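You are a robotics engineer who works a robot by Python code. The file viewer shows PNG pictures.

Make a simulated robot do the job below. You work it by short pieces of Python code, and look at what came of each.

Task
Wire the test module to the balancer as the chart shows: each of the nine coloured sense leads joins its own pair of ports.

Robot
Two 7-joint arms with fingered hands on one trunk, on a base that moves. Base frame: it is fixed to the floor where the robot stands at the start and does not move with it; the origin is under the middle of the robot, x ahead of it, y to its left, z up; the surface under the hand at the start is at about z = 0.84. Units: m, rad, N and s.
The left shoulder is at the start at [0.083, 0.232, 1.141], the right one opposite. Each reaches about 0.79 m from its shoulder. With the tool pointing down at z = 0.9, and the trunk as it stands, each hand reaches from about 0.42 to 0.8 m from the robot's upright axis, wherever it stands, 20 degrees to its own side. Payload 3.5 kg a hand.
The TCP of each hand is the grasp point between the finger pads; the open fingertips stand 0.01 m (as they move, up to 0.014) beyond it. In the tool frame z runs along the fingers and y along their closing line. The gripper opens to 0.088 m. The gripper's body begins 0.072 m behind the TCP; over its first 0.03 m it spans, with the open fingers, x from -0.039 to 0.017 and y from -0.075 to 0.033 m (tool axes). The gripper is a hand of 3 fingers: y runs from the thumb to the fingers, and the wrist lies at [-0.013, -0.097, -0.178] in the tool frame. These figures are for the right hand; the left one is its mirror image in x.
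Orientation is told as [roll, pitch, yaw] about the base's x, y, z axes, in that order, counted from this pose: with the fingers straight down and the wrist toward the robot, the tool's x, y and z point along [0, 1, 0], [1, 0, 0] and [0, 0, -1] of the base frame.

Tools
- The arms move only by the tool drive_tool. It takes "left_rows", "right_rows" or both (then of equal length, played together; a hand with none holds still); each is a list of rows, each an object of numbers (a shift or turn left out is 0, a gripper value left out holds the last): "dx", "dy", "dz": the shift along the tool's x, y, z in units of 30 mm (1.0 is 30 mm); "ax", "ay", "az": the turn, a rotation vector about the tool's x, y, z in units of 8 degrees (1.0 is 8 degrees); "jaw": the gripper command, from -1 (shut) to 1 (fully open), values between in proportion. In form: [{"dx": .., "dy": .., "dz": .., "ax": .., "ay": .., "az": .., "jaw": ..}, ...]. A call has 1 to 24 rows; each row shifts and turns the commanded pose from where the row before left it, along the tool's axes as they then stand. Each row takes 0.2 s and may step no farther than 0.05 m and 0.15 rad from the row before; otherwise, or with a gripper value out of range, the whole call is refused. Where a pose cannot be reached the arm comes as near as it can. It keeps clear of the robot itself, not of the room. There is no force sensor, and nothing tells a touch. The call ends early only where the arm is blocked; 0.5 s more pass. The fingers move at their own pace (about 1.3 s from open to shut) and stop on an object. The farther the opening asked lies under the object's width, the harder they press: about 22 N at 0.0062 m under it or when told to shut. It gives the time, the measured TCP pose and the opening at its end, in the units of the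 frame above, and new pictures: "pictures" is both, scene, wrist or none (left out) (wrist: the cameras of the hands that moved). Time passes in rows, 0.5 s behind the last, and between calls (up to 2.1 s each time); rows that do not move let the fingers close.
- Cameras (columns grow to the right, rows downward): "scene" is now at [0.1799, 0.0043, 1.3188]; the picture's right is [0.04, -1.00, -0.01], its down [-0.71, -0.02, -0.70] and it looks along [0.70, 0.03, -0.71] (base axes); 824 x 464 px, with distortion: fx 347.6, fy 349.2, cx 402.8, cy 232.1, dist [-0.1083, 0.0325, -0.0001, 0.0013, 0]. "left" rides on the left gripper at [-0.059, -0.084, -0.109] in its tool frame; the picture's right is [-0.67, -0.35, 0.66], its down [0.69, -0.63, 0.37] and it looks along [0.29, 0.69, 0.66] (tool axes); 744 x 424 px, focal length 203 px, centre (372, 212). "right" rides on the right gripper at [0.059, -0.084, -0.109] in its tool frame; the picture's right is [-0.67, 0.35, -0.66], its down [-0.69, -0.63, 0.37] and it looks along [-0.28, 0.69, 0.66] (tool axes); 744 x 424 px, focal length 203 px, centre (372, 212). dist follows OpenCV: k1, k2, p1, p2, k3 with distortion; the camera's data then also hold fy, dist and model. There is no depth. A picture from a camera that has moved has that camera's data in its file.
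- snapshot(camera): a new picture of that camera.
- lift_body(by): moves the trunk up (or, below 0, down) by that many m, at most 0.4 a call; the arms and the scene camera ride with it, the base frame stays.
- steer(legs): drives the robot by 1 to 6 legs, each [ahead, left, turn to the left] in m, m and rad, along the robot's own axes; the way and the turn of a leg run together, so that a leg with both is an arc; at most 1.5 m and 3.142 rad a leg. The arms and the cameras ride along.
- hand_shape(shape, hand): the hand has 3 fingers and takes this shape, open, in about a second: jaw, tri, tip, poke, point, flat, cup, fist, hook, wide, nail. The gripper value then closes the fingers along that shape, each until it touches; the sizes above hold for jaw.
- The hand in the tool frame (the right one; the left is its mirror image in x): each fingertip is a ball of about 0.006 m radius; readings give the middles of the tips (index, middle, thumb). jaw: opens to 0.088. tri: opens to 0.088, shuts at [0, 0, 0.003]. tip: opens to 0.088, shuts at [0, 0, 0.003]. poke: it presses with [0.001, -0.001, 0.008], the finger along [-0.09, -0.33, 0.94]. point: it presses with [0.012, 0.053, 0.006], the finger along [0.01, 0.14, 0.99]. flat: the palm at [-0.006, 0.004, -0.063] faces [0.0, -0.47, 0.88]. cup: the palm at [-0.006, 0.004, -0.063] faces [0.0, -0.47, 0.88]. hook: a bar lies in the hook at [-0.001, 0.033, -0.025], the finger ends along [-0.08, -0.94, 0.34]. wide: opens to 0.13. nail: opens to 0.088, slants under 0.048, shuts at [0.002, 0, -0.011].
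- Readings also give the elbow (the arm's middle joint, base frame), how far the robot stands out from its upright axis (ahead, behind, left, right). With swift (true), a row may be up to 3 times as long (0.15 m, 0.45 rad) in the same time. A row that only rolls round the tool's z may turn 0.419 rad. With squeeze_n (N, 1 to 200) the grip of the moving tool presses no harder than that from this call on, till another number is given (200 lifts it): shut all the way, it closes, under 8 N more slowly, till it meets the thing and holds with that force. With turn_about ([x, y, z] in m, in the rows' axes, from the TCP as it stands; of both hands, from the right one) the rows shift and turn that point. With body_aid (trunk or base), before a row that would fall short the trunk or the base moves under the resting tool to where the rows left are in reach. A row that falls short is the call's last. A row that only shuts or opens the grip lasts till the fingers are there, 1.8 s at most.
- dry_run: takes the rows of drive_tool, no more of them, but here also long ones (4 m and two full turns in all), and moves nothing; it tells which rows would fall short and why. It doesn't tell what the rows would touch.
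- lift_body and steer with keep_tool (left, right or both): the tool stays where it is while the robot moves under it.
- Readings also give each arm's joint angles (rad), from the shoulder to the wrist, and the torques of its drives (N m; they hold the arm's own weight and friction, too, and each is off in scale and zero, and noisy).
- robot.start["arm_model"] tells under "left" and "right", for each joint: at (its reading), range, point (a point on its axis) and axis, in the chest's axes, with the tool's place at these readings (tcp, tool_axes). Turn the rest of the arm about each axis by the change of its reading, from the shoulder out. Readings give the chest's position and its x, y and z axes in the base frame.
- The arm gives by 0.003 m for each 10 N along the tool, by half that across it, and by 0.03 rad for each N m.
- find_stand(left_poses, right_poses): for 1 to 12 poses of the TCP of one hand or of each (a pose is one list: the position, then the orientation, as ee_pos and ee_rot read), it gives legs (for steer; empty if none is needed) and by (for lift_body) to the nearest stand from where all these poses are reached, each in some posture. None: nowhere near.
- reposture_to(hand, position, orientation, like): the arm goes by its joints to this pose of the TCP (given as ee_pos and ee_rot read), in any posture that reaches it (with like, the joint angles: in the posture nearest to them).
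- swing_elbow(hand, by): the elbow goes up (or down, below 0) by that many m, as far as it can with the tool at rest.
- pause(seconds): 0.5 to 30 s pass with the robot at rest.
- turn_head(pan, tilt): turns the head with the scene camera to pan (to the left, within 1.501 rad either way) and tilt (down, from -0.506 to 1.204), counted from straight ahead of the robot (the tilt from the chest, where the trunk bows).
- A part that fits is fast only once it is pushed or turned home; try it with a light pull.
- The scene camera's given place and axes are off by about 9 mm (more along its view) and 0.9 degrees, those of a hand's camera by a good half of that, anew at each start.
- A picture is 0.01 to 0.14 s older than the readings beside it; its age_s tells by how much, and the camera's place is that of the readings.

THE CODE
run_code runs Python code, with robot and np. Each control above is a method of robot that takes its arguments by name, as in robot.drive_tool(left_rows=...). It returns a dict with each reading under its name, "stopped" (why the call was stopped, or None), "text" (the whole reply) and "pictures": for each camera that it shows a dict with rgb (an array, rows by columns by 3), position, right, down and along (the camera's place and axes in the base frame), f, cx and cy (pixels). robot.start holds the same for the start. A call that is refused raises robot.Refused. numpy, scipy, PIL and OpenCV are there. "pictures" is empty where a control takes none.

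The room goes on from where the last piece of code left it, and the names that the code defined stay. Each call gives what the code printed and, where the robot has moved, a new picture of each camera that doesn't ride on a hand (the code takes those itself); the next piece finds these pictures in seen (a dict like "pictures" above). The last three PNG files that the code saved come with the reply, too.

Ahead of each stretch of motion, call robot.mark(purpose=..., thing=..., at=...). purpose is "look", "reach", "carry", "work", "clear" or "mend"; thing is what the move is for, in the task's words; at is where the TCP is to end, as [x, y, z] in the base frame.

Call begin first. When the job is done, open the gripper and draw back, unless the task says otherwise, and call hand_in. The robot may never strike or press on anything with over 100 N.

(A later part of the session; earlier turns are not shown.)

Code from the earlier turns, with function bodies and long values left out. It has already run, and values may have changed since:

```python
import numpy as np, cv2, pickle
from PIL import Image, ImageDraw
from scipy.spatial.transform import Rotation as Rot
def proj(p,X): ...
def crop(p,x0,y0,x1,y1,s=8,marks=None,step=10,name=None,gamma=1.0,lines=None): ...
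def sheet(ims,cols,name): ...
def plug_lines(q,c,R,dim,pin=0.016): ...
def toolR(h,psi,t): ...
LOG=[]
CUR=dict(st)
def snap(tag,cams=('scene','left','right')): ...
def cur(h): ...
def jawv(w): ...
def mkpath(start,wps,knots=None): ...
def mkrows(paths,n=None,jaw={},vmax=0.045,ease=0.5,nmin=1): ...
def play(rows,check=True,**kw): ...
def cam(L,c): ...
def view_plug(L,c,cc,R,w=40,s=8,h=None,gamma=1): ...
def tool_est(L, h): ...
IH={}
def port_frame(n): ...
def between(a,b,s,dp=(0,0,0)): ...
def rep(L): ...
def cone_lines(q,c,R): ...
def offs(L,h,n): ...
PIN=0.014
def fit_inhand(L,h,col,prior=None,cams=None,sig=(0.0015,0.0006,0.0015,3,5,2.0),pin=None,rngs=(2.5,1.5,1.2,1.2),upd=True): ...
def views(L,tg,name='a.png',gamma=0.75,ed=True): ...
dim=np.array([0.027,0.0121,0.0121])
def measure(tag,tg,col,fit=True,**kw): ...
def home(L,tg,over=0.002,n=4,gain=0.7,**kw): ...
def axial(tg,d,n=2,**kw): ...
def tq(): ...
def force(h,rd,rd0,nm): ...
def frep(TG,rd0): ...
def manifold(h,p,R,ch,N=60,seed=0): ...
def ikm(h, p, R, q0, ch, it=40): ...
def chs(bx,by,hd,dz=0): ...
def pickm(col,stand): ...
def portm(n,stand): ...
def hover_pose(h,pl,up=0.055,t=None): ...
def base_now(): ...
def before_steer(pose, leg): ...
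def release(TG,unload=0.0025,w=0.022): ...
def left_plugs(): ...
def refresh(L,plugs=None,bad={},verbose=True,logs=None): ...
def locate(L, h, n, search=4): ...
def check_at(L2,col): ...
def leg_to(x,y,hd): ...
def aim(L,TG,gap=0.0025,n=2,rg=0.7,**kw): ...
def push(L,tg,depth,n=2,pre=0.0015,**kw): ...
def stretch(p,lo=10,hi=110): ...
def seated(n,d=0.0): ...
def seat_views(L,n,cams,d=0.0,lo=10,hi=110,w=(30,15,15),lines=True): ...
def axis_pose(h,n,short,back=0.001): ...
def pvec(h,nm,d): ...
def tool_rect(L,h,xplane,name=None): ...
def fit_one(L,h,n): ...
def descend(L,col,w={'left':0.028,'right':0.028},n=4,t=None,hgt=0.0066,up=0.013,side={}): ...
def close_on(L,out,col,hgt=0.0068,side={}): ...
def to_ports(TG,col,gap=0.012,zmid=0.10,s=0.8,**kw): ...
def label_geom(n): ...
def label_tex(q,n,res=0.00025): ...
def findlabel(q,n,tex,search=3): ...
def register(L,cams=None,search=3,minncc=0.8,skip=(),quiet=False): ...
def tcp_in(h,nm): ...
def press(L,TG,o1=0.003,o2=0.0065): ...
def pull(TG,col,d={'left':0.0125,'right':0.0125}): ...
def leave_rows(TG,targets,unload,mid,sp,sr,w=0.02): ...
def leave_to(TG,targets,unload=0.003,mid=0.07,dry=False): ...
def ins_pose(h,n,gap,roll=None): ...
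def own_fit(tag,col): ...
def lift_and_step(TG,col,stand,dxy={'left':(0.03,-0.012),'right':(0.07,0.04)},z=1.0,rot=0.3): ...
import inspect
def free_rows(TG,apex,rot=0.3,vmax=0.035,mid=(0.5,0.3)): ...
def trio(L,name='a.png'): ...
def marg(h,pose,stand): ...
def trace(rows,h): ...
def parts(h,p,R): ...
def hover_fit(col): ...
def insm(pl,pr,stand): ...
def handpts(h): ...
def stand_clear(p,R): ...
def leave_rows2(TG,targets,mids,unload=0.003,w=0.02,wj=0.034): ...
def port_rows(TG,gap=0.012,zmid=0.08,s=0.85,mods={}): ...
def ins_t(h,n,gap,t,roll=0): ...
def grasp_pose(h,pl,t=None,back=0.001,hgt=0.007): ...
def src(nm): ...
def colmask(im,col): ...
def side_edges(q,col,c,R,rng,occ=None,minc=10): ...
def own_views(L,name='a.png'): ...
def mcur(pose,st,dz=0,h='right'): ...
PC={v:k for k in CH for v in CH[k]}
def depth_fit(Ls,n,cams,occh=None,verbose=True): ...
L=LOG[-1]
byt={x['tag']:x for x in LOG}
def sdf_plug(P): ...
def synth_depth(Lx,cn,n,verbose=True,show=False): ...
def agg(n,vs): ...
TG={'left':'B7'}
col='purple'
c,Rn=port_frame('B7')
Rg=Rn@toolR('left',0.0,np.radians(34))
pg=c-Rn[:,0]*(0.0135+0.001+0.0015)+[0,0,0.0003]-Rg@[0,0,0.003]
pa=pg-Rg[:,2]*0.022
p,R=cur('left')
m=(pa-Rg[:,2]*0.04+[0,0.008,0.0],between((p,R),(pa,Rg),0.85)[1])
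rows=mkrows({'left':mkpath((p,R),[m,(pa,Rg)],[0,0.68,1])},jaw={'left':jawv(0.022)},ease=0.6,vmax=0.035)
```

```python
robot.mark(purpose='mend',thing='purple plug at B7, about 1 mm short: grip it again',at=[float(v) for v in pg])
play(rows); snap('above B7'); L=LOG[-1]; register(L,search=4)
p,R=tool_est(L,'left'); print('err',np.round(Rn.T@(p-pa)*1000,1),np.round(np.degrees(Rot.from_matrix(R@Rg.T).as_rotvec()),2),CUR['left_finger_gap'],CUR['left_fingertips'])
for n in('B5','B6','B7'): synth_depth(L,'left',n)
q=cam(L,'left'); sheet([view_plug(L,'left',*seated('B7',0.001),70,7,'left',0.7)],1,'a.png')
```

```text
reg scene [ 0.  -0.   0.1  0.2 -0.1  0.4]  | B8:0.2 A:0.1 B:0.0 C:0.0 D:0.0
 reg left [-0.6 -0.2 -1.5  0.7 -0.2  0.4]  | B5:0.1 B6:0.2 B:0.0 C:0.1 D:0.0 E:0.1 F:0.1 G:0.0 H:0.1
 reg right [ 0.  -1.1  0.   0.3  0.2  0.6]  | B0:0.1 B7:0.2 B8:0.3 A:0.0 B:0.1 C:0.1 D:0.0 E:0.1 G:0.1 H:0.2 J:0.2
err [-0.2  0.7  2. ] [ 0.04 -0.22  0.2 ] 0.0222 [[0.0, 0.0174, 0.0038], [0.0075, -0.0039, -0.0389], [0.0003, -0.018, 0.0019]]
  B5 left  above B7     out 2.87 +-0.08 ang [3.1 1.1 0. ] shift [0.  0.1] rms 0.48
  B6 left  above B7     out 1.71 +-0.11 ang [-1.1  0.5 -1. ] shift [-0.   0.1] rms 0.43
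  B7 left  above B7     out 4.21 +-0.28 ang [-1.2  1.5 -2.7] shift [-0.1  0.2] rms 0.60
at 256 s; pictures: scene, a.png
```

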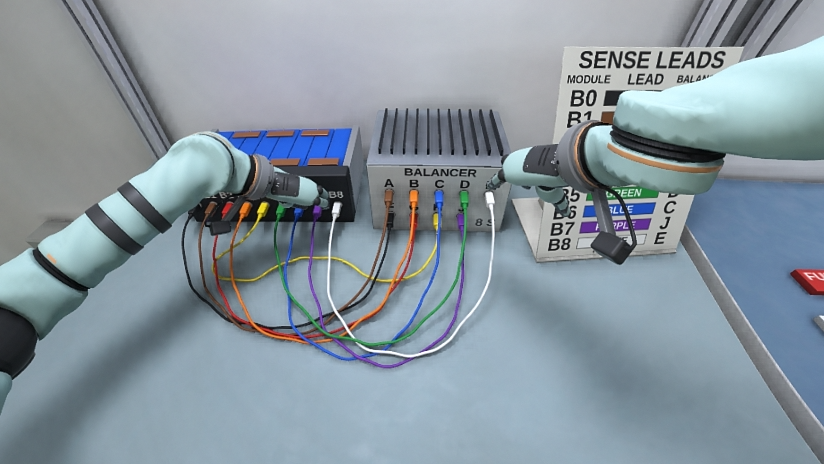

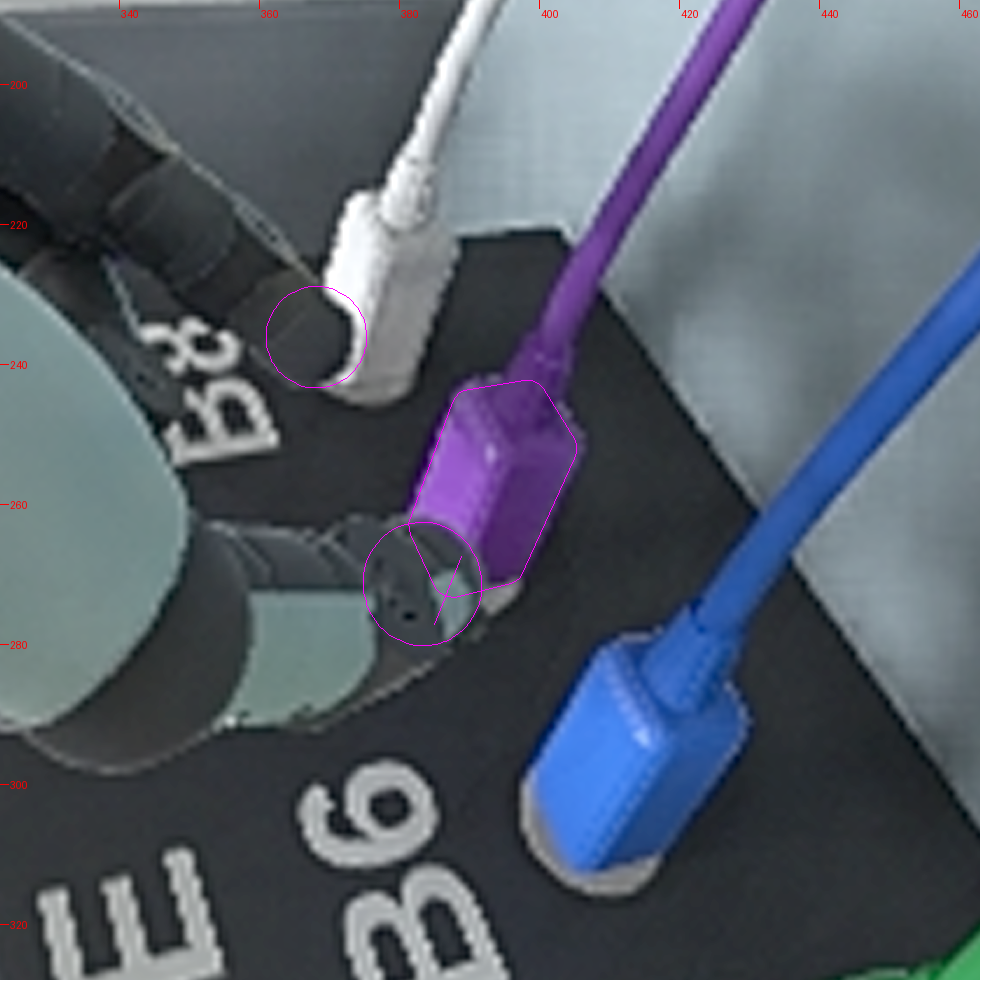

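```python
s_=inspect.getsource(synth_depth).replace('def synth_depth(','def synth_lin(').replace("ycc=cv2.cvtColor(img/255,cv2.COLOR_RGB2YCrCb).reshape(-1,3)[mask]*255","ycc=cv2.cvtColor((img/255)**2.2,cv2.COLOR_RGB2YCrCb).reshape(-1,3)[mask]*255; ycc*=150/np.percentile(ycc[:,0],90)")
exec(s_)
for n,t in(('B0','near red'),('B1','near red'),('B2','near orange'),('B3','near4 green'),('B4','near4 green'),('B6','near purple'),('B6','near white'),('B7','near white'),('B7','in white'),('B6','above B7'),('B5','above B7')):
    synth_lin(byt.get(t,L),'left',n)
ims=[]
for n,t in(('B3','near4 green'),('B6','near white'),('B5','above B7'),('B4','near4 green'),('B6','near purple'),('B7','near white')):
    Lx=byt.get(t,L); q=cam(Lx,'left'); c_,Rn_=port_frame(n); u,v=proj(q,c_)[0]
    th=np.linspace(0,2*np.pi,48); ring=proj(q,c_+0.008*(np.cos(th)[:,None]*Rn_[:,1]+np.sin(th)[:,None]*Rn_[:,2]))
    I=crop(q,u-22,v-28,u+28,v+20,12,lines=plug_lines(q,*seated(n),dim,PIN)[:1]+[ring],gamma=0.7,step=0); ImageDraw.Draw(I).text((4,4),n,fill=(255,255,0)); ims.append(I)
sheet(ims,3,'a.png')
```

```text
B0 left  near red     out 0.86 +-0.04 ang [0.9 1.1 1.5] shift [-0.2 -0.2] rms 0.57
  B1 left  near red     out 2.26 +-0.06 ang [ 0.8  1.8 -0.7] shift [-0.1 -0.2] rms 0.66
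  B2 left  near orange  out 2.29 +-0.07 ang [ 0.8  1.1 -2.4] shift [-0.2 -0.2] rms 0.74
  B3 left  near4 green  out 1.68 +-0.07 ang [ 2.5  0.4 -0.3] shift [-0.3  0.2] rms 0.62
  B4 left  near4 green  out 1.14 +-0.10 ang [ 0.6 -0.4 -1.1] shift [-0.4  0.2] rms 0.54
  B6 left  near purple  out 2.06 +-0.06 ang [ 0.1  0.1 -2.4] shift [-0.1 -0.1] rms 0.75
  B6 left  near white   out 2.29 +-0.05 ang [ 1.1  0.6 -0.1] shift [-0.6 -0.2] rms 0.79
  B7 left  near white   out 3.48 +-0.06 ang [ 1.1  1.7 -2.5] shift [-0.5  0. ] rms 0.70
  B7 left  in white     out 2.40 +-0.07 ang [ 1.2  0.5 -1.4] shift [-0.6 -0.3] rms 0.68
  B6 left  above B7     out 1.89 +-0.07 ang [ 0.1  0.7 -1.7] shift [-0.1  0.2] rms 0.75
  B5 left  above B7     out 2.69 +-0.05 ang [ 2.4  1.  -0. ] shift [-0.   0.1] rms 0.66
at 256 s; pictures: a.png
```

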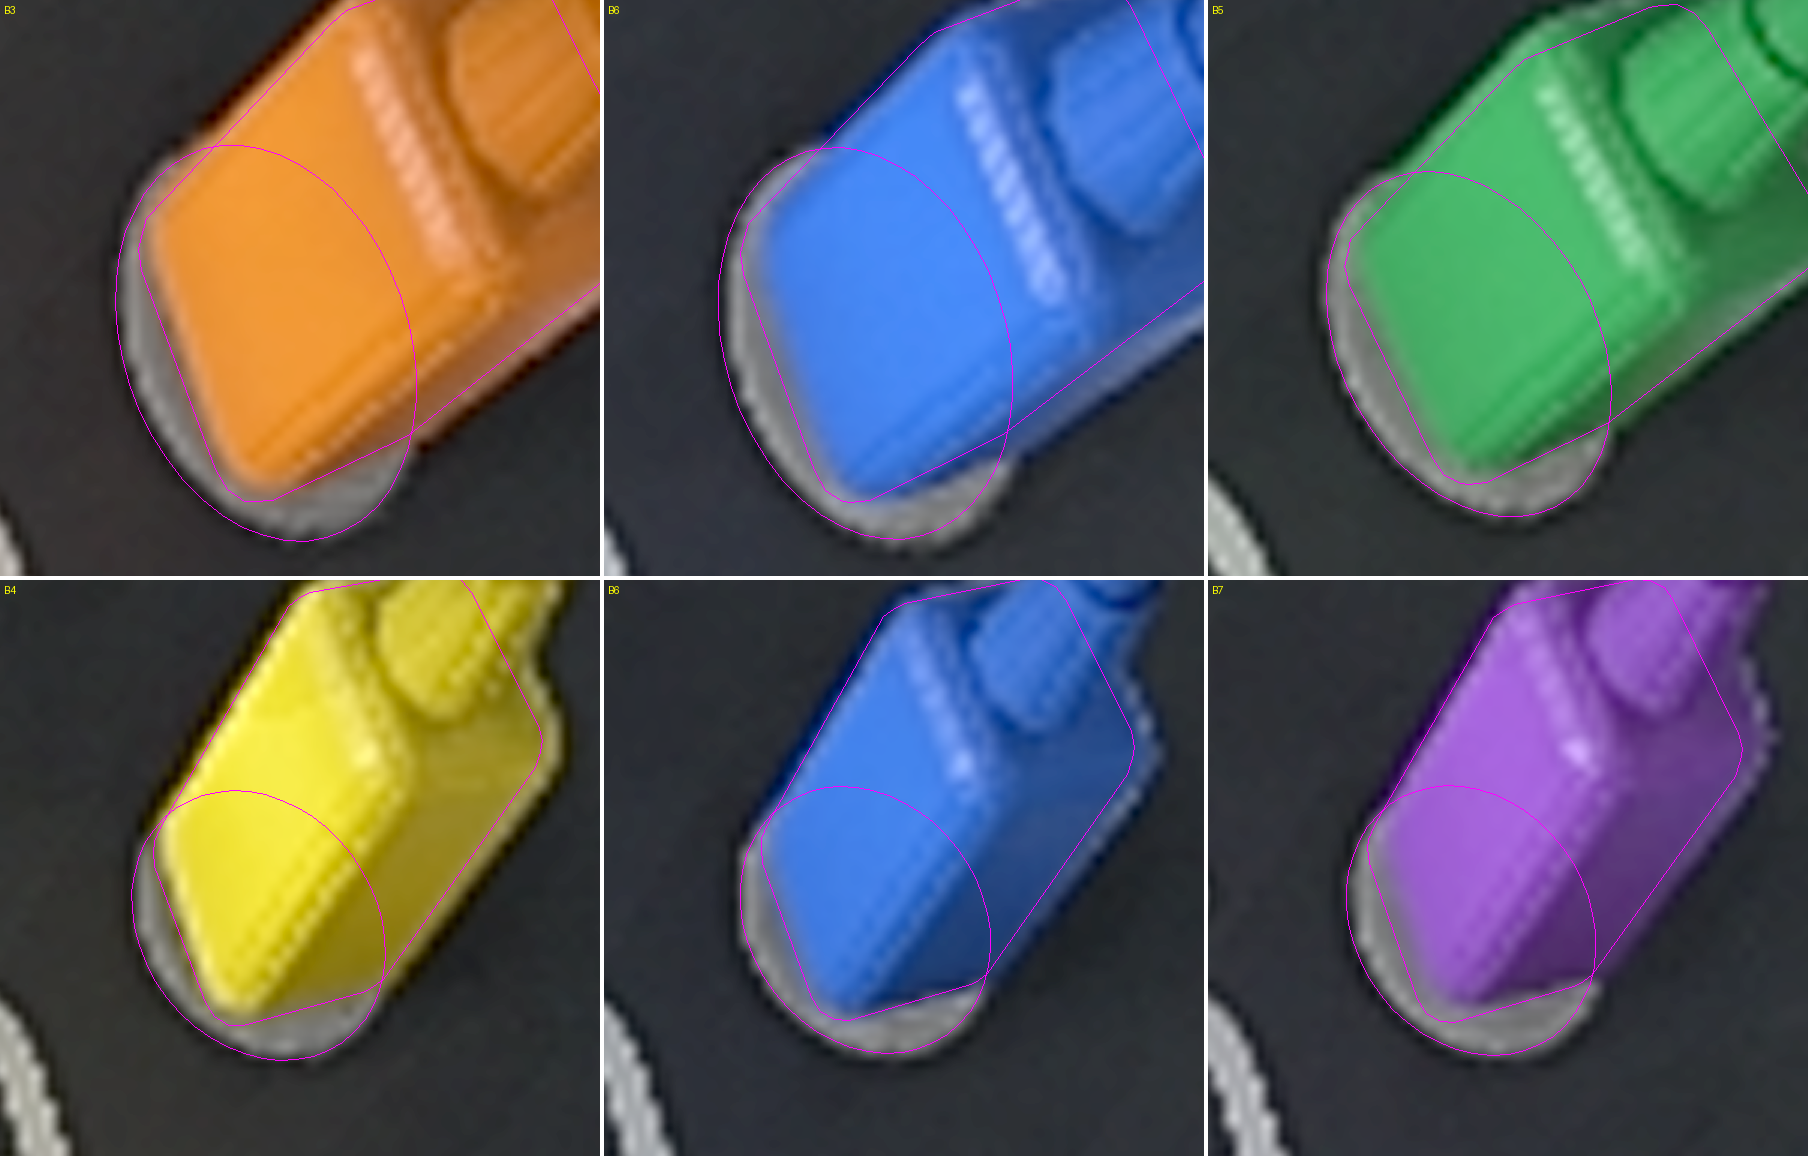

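```python
p,R=tool_est(L,'left'); pg2=pg-Rn[:,0]*0.001
d=R.T@(pg2-p)/0.03; mk=lambda f,**k:dict(dx=float(d[0]*f[0]),dy=float(d[1]*f[0]),dz=float(d[2]*f[1]),**k)
play({'left_rows':[mk((0.7,0.4)),mk((0.3,0.4)),mk((0,0.2)),dict()]},False); RDo=dict(CUR)
play({'left_rows':[dict(jaw=-1.0)]},False); print(CUR['left_finger_gap'],CUR['left_fingertips']); frep(TG,RDo)
snap('regrip B7'); L=LOG[-1]; register(L,quiet=True); p,R=tool_est(L,'left'); print('err',np.round(Rn.T@(p-pg2)*1000,1))
cc,Rp=seated('B7',0.002); IH['left']=(R.T@(cc-p),R.T@Rp); IH0=dict(IH)
fit_inhand(L,'left',col,IH0['left']); offs(L,'left','B7'); views(L,TG); synth_depth(L,'right','B7'); synth_depth(L,'right','B6')
```

```text
0.0039 [[-0.0002, 0.0082, 0.0035], [0.0078, -0.0029, -0.0453], [0.0004, -0.011, 0.0019]]
left F [-0.4  2.2  0.9] tcp [-19.1   0.1   1.3] gap 0.0039
err [-0.3 -0.2 -0.3]
left fit d(mm) [-0.48  0.48  0.05] roll,pitch-down,yaw [ 0.6 -2.2 -1.6] tip sd [0.86 0.66] {'scene': [10, 4], 'left': [66, 17], 'right': [27, 10]}
left B7 tip (in,left,up) mm [11.48 -0.31  1.12] yaw,pitch-up deg [-1.65  2.24]
  B7 right regrip B7    out 0.02 +-0.37 ang [-1.4 -0.6  0.1] shift [0.7 0.2] rms 0.66
  B6 right regrip B7    out 0.48 +-0.29 ang [16.7 -0.1  1.1] shift [-1.8 -0.6] rms 0.70
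at 258 s; pictures: scene, a.png
```

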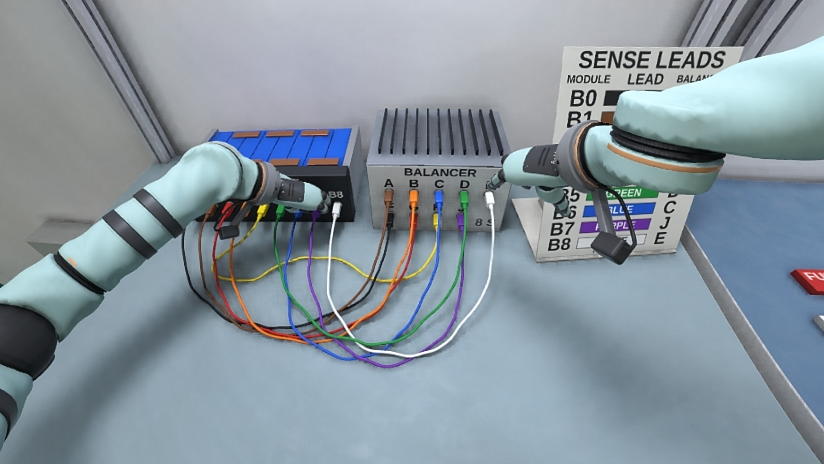

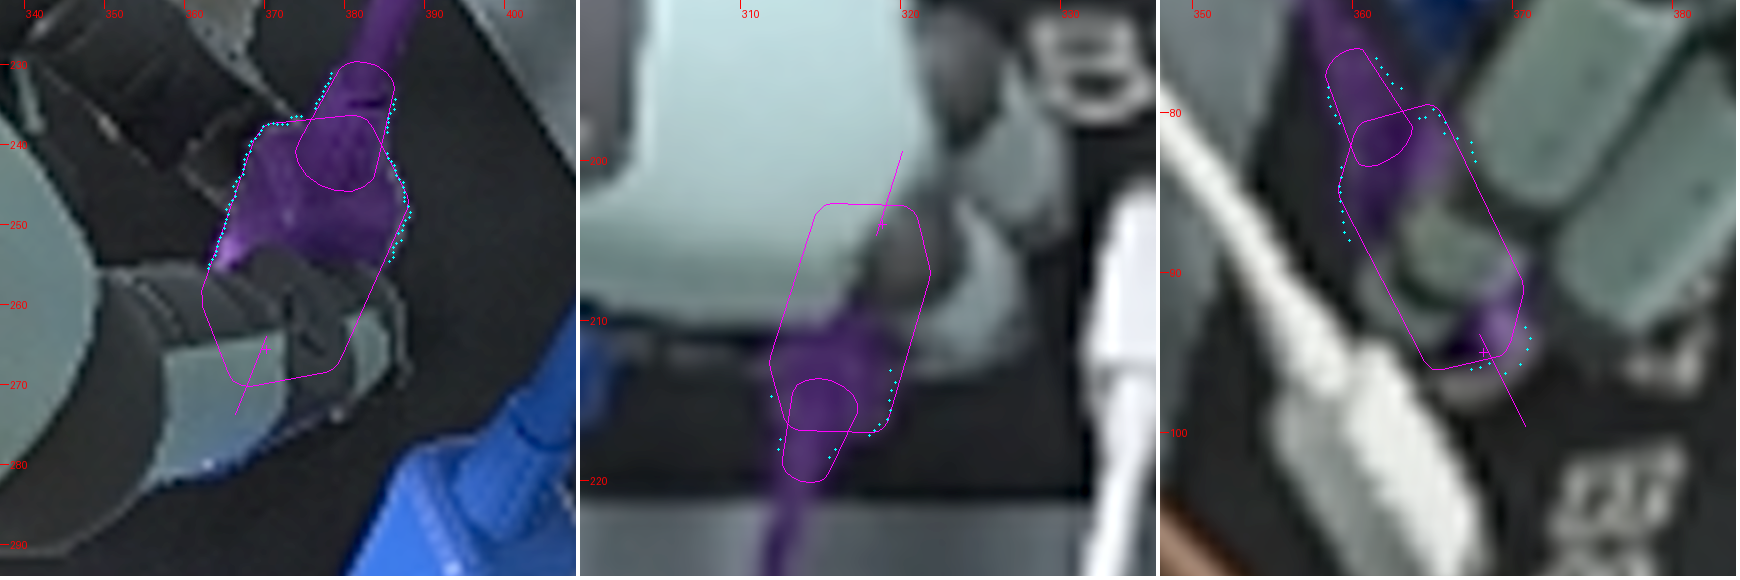

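```python
robot.mark(purpose='work',thing='press the purple plug home in B7',at=[float(v) for v in pg2+Rn[:,0]*0.002])
Lb7=L; RD0=RDo; ref=tcp_in('left','B7')
play({'left_rows':[pvec('left','B7',np.array([0.0095,-0.0003,-0.0008])/3)]*3},False); frep(TG,RD0); th=CUR['left_fingertips'][2][0]; print(CUR['left_fingertips'][::2])
snap('press1 B7'); L1=LOG[-1]
F=force('left',CUR,RD0,'B7')
if th>-0.0042:
    play({'left_rows':[pvec('left','B7',np.array([0.005,np.clip(-0.0004*(F[1]-1),-0.001,0.001),np.clip(-0.0004*F[2],-0.001,0.001)-0.0003])/2)]*2},False); frep(TG,RD0); print(CUR['left_fingertips'][::2])
L=measure('press2 B7',TG,col,quiet=True); register(L1,quiet=True)
ims=[]
for Lx in(Lb7,L1,L):
    for cn,w,s in(('right',16,18),):
        q=cam(Lx,cn); u,v=proj(q,seated('B7')[0])[0]; ims.append(crop(q,u-w,v-w,u+w,v+w,s,lines=plug_lines(q,*seated('B7'),dim,PIN)[:1],gamma=0.6,step=0))
for Lx in(Lb7,L1,L):
    q=cam(Lx,'scene'); u,v=proj(q,seated('B7')[0])[0]; ims.append(crop(q,u-16,v-16,u+16,v+16,18,lines=plug_lines(q,*seated('B7'),dim,PIN)[:1],gamma=0.6,step=0))
sheet(ims,3,'b.png')
```

```text
left F [9.7 3.6 2.8] tcp [-16.2  -1.4   2.5] gap 0.0039
[[-0.0002, 0.0082, 0.0035], [-0.0023, -0.0118, 0.0019]]
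left F [15.4  1.3 -1.1] tcp [-11.4  -2.6   3. ] gap 0.0043
[[-0.0014, 0.0066, 0.0039], [-0.0034, -0.0117, 0.002]]
left fit d(mm) [-6.19  0.93 -1.27] roll,pitch-down,yaw [-1.8 -1.2 -0.4] tip sd [0.72 0.55] {'scene': [21, 5], 'left': [73, 21], 'right': [25, 10]}
left B7 tip (in,left,up) mm [12.85 -0.91  0.48] yaw,pitch-up deg [-0.67  0.96]
at 260 s; pictures: scene, a.png, b.png
```

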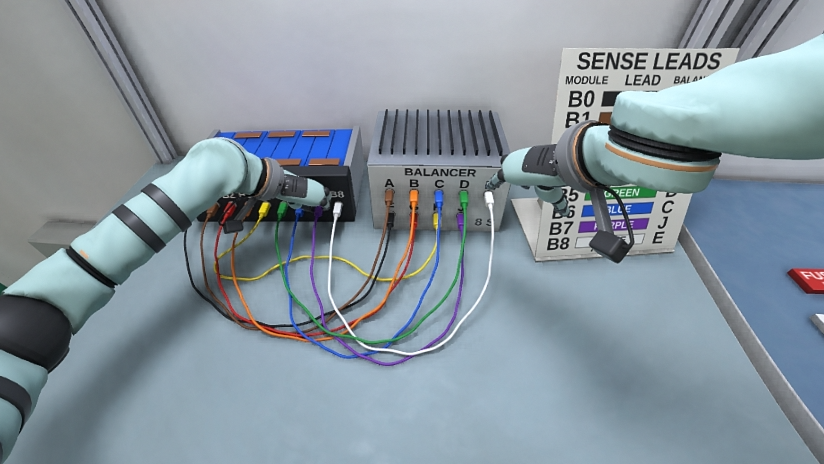

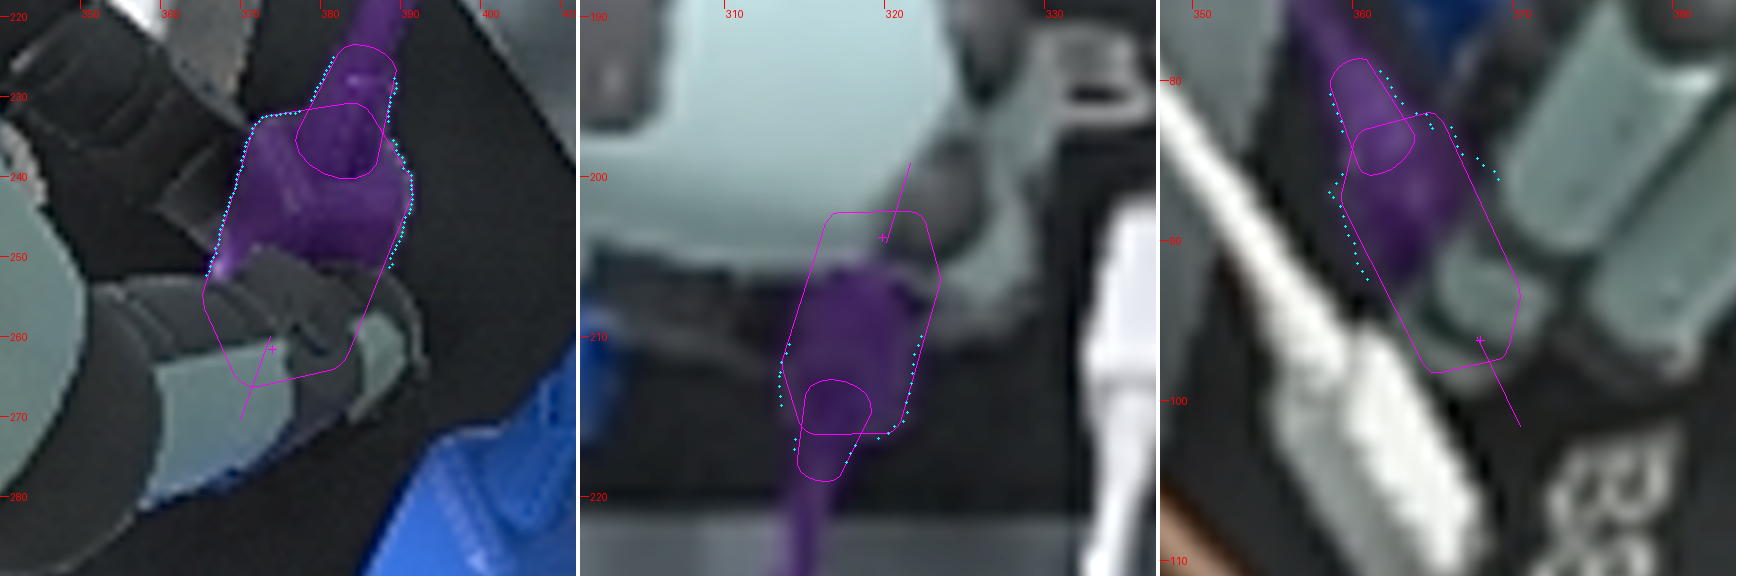

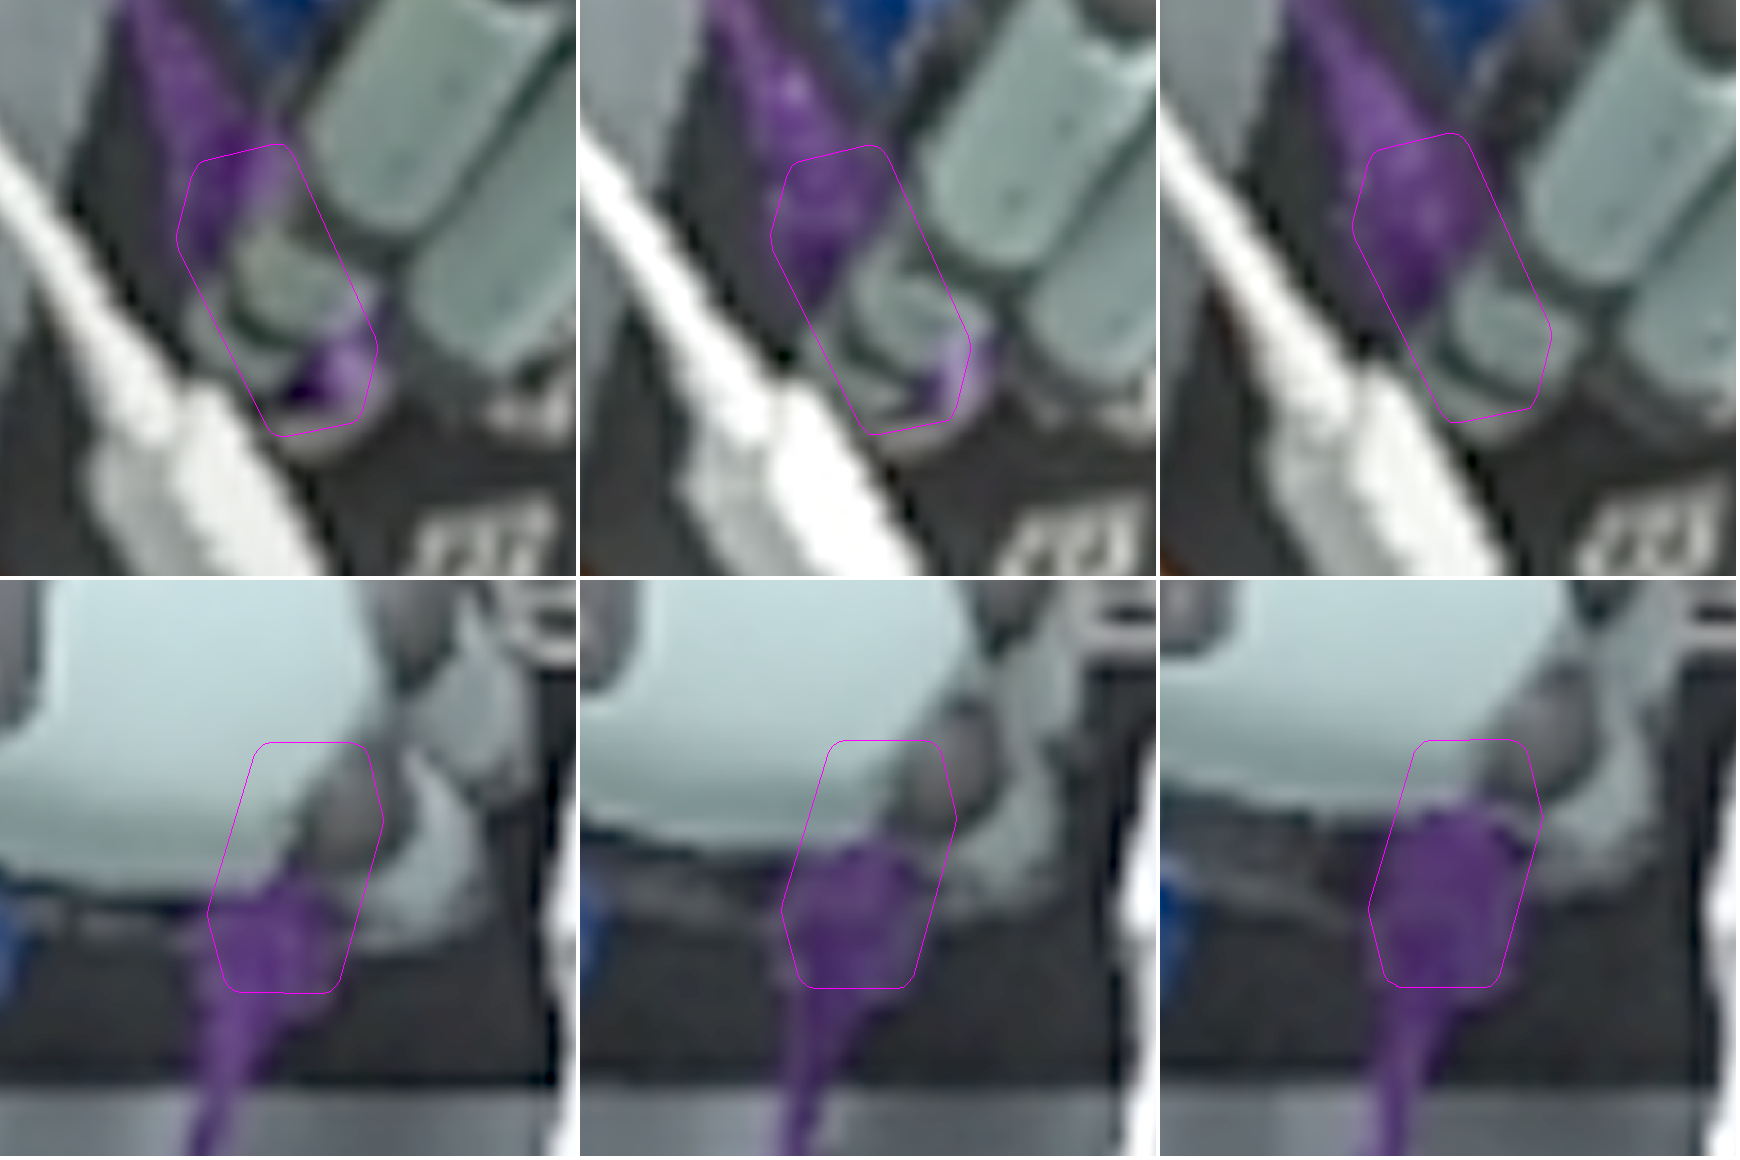

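```python
L=pull(TG,col,d={'left':0.0165}); print(CUR['left_fingertips'][::2])
ims=[]
for Lx in(Lb7,byt['pull purple'],L):
    q=cam(Lx,'scene'); u,v=proj(q,seated('B7')[0])[0]; ims.append(crop(q,u-24,v-16,u+24,v+16,13,lines=plug_lines(q,*seated('B7'),dim,PIN)[:1],gamma=0.6,step=0))
for Lx in(Lb7,L1,L):
    q=cam(Lx,'right'); u,v=proj(q,seated('B7')[0])[0]; ims.append(crop(q,u-16,v-16,u+16,v+16,18,lines=plug_lines(q,*seated('B7'),dim,PIN)[:1],gamma=0.6,step=0))
sheet(ims,3,'b.png')
```

```text
left F [-6.5 -1.6 -1.4] tcp [-18.3  -1.5   1.5] gap 0.0038
left fit d(mm) [-2.16  0.58 -0.36] roll,pitch-down,yaw [ 0.7 -3.3 -0.9] tip sd [0.78 0.61] {'scene': [14, 4], 'left': [71, 19], 'right': [25, 10]}
left B7 tip (in,left,up) mm [11.92 -0.63  0.89] yaw,pitch-up deg [-0.73  3.4 ]
[[-0.0011, 0.008, 0.0036], [-0.0001, -0.0104, 0.0023]]
at 261 s; pictures: scene, a.png, b.png
```

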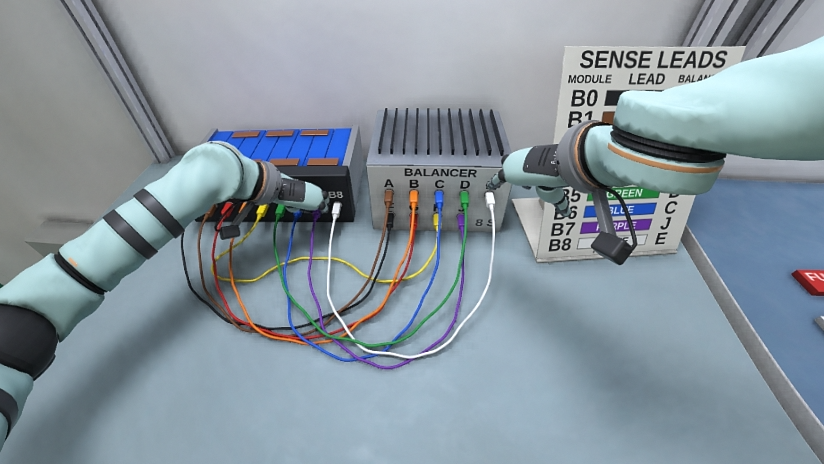

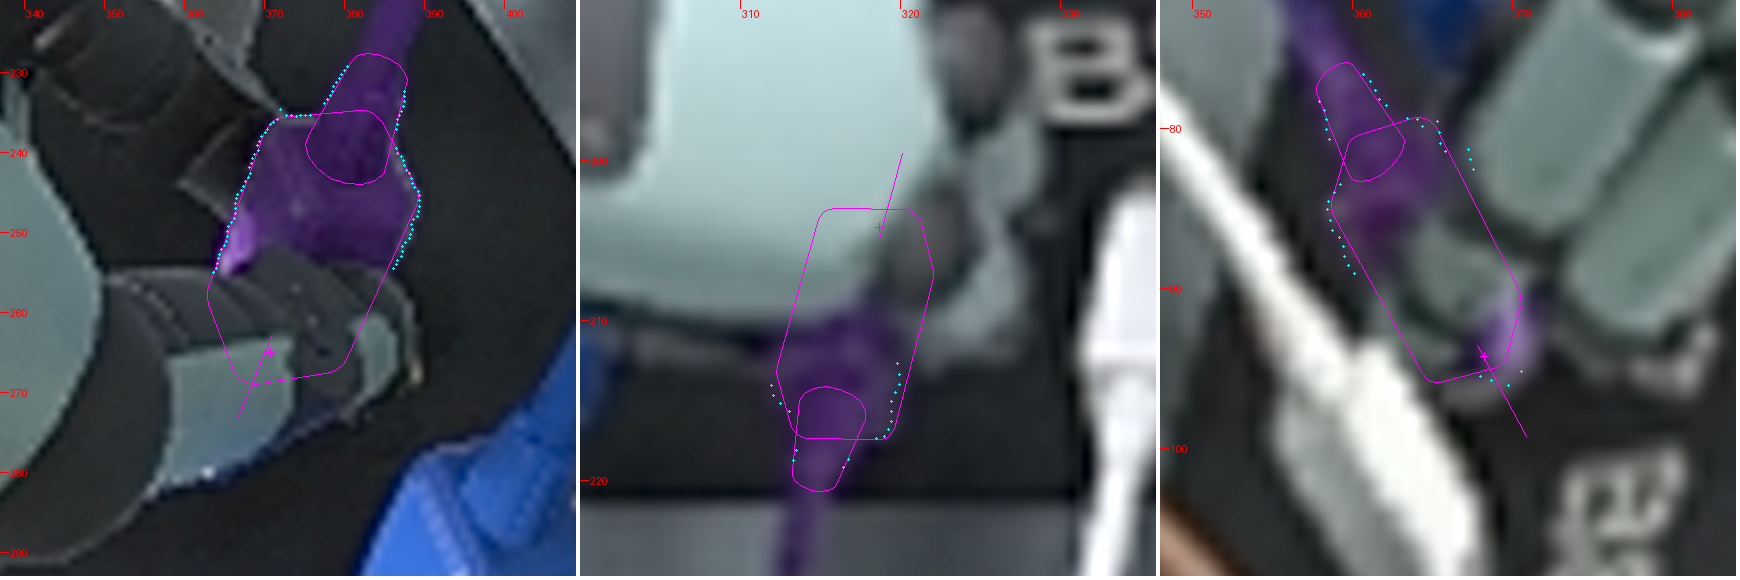

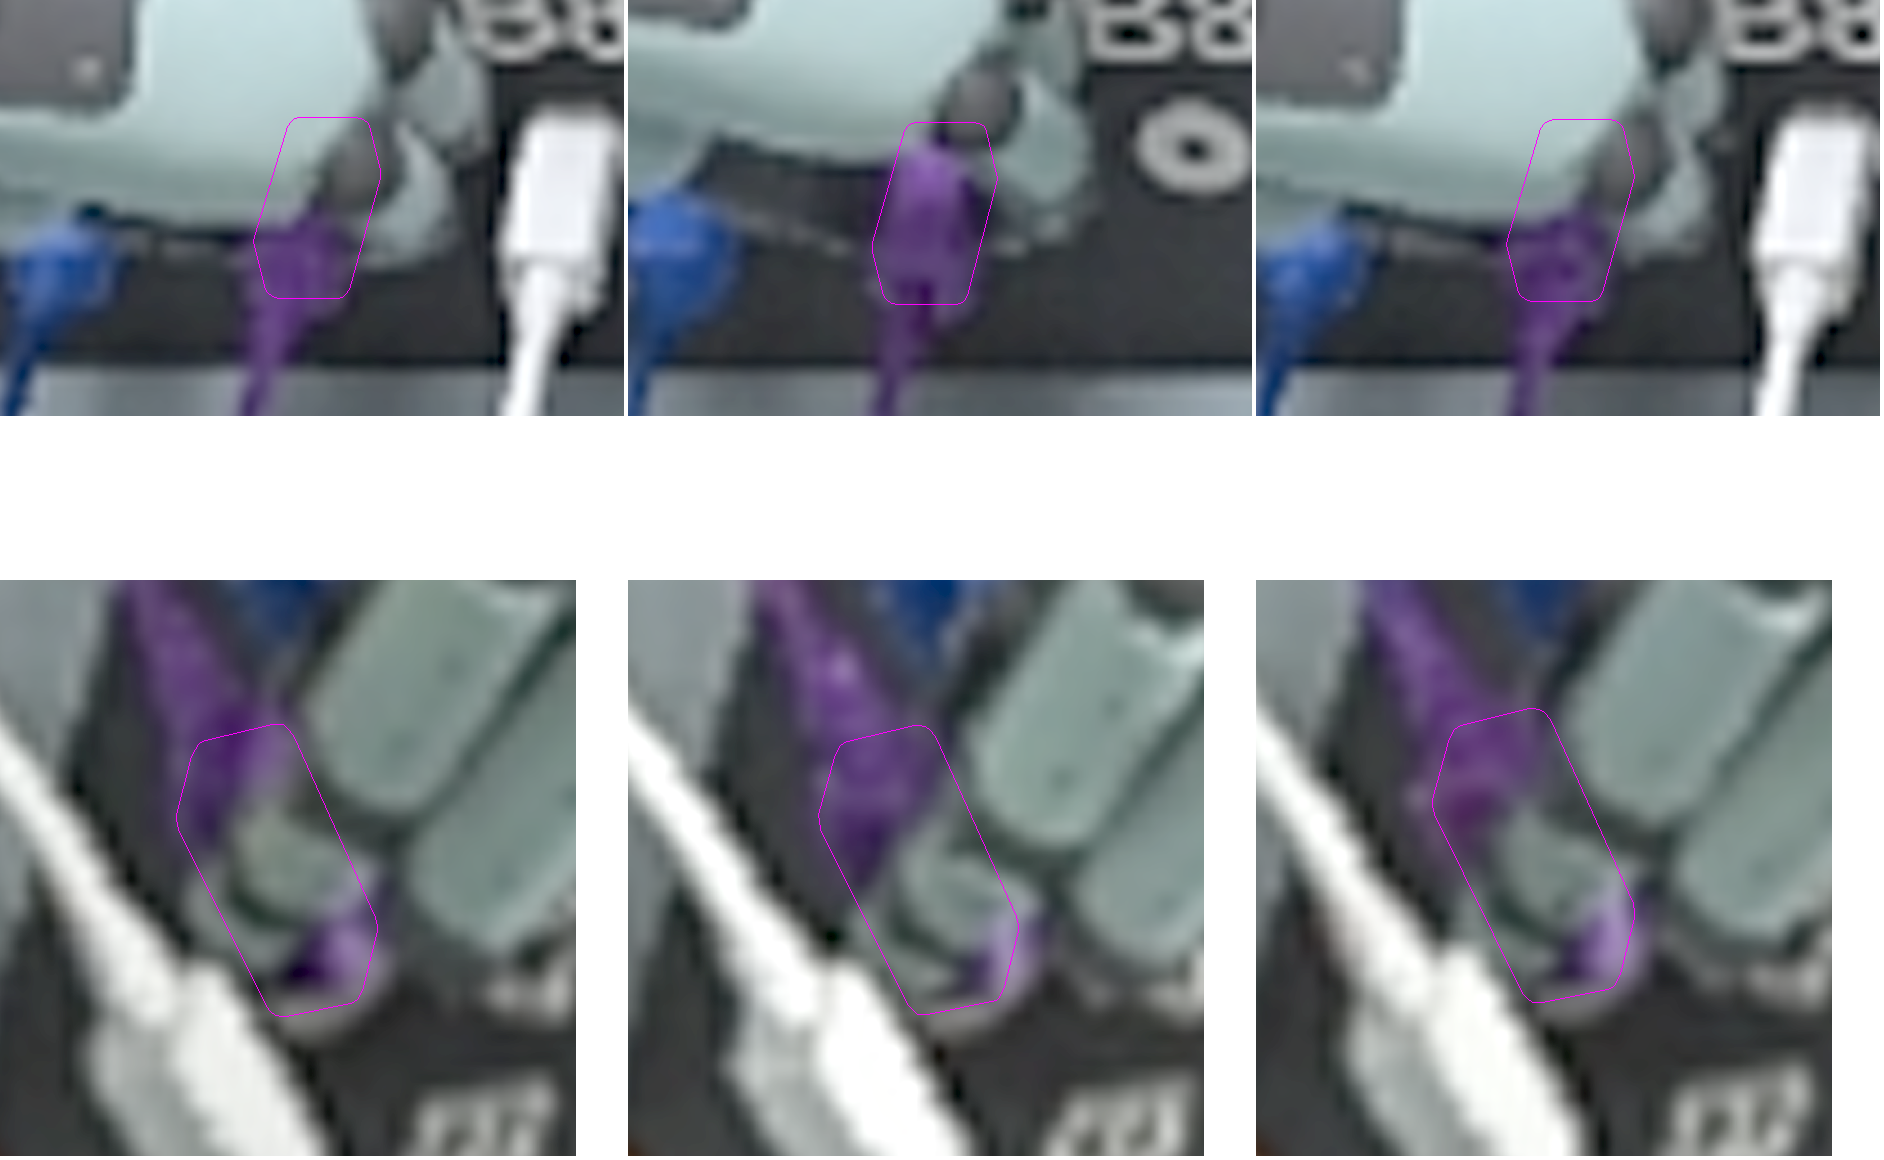

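```python
La=[x for x in LOG if x['tag']=='above B7'][-1]; pt,Rt=tool(La,'left')
robot.mark(purpose='clear',thing='let go of the purple plug',at=[float(v) for v in pt])
pre=release(TG,0.005,0.022); p,R=cur('left'); p=p+Rn[:,0]*0.0005
rows=mkrows({'left':mkpath((p,R),[(pt,Rt)])},n=3,ease=0.5); rows['left_rows']=pre['left_rows']+rows['left_rows']
play(rows); snap('above B7 b'); L=LOG[-1]; register(L,search=4,quiet=True); print(np.round(Rn.T@(tool_est(L,'left')[0]-tool_est(La,'left')[0])*1000,1))
for Lx in(La,L):
    for n in('B5','B6','B7'): synth_depth(Lx,'left',n)
    depth_fit([Lx],'B7',['left'],'left'); depth_fit([Lx],'B6',['left']); depth_fit([Lx],'B5',['left'])
ims=[]
for Lx in(La,L):
    q=cam(Lx,'left'); u,v=proj(q,seated('B7')[0])[0]; ims.append(crop(q,u-22,v-28,u+28,v+22,16,lines=plug_lines(q,*seated('B7'),dim,PIN)[:1]+cone_lines(q,*seated('B7')),gamma=0.6,step=0))
for Lx in(La,L):
    q=cam(Lx,'right'); u,v=proj(q,seated('B7')[0])[0]; ims.append(crop(q,u-20,v-20,u+20,v+20,20,lines=plug_lines(q,*seated('B7'),dim,PIN)[:1]+cone_lines(q,*seated('B7')),gamma=0.6,step=0))
sheet(ims,2,'a.png')
```

```text
[ 2.7 -1.5 -0.1]
  B5 left  above B7     out 2.87 +-0.08 ang [3.1 1.1 0. ] shift [0.  0.1] rms 0.48
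  B6 left  above B7     out 1.71 +-0.11 ang [-1.1  0.5 -1. ] shift [-0.   0.1] rms 0.43
  B7 left  above B7     out 4.21 +-0.28 ang [-1.2  1.5 -2.7] shift [-0.1  0.2] rms 0.60
B7 purple out mm 2.77 +-0.59 ang [ 0.9 -0.3  0.1] [102]
B6 blue out mm 1.53 +-0.51 ang [ 5.1 -2.1  0.6] [164]
B5 green out mm 2.15 +-0.52 ang [ 9.  -2.1  1.1] [198]
  B5 left  above B7 b   out 2.82 +-0.07 ang [ 3.6  1.4 -0.2] shift [0.  0.1] rms 0.47
  B6 left  above B7 b   out 1.75 +-0.10 ang [-0.8 -0.  -1.5] shift [-0.   0.1] rms 0.44
  B7 left  above B7 b   out 4.66 +-0.22 ang [-1.2  0.5 -2.3] shift [ 0. -0.] rms 0.59
B7 purple out mm 3.63 +-0.53 ang [ 3.3 -0.9  0.6] [112]
B6 blue out mm 1.42 +-0.49 ang [ 5.  -2.6  0.7] [169]
B5 green out mm 2.06 +-0.52 ang [ 8.9 -2.2  1. ] [204]
at 263 s; pictures: scene, a.png
```

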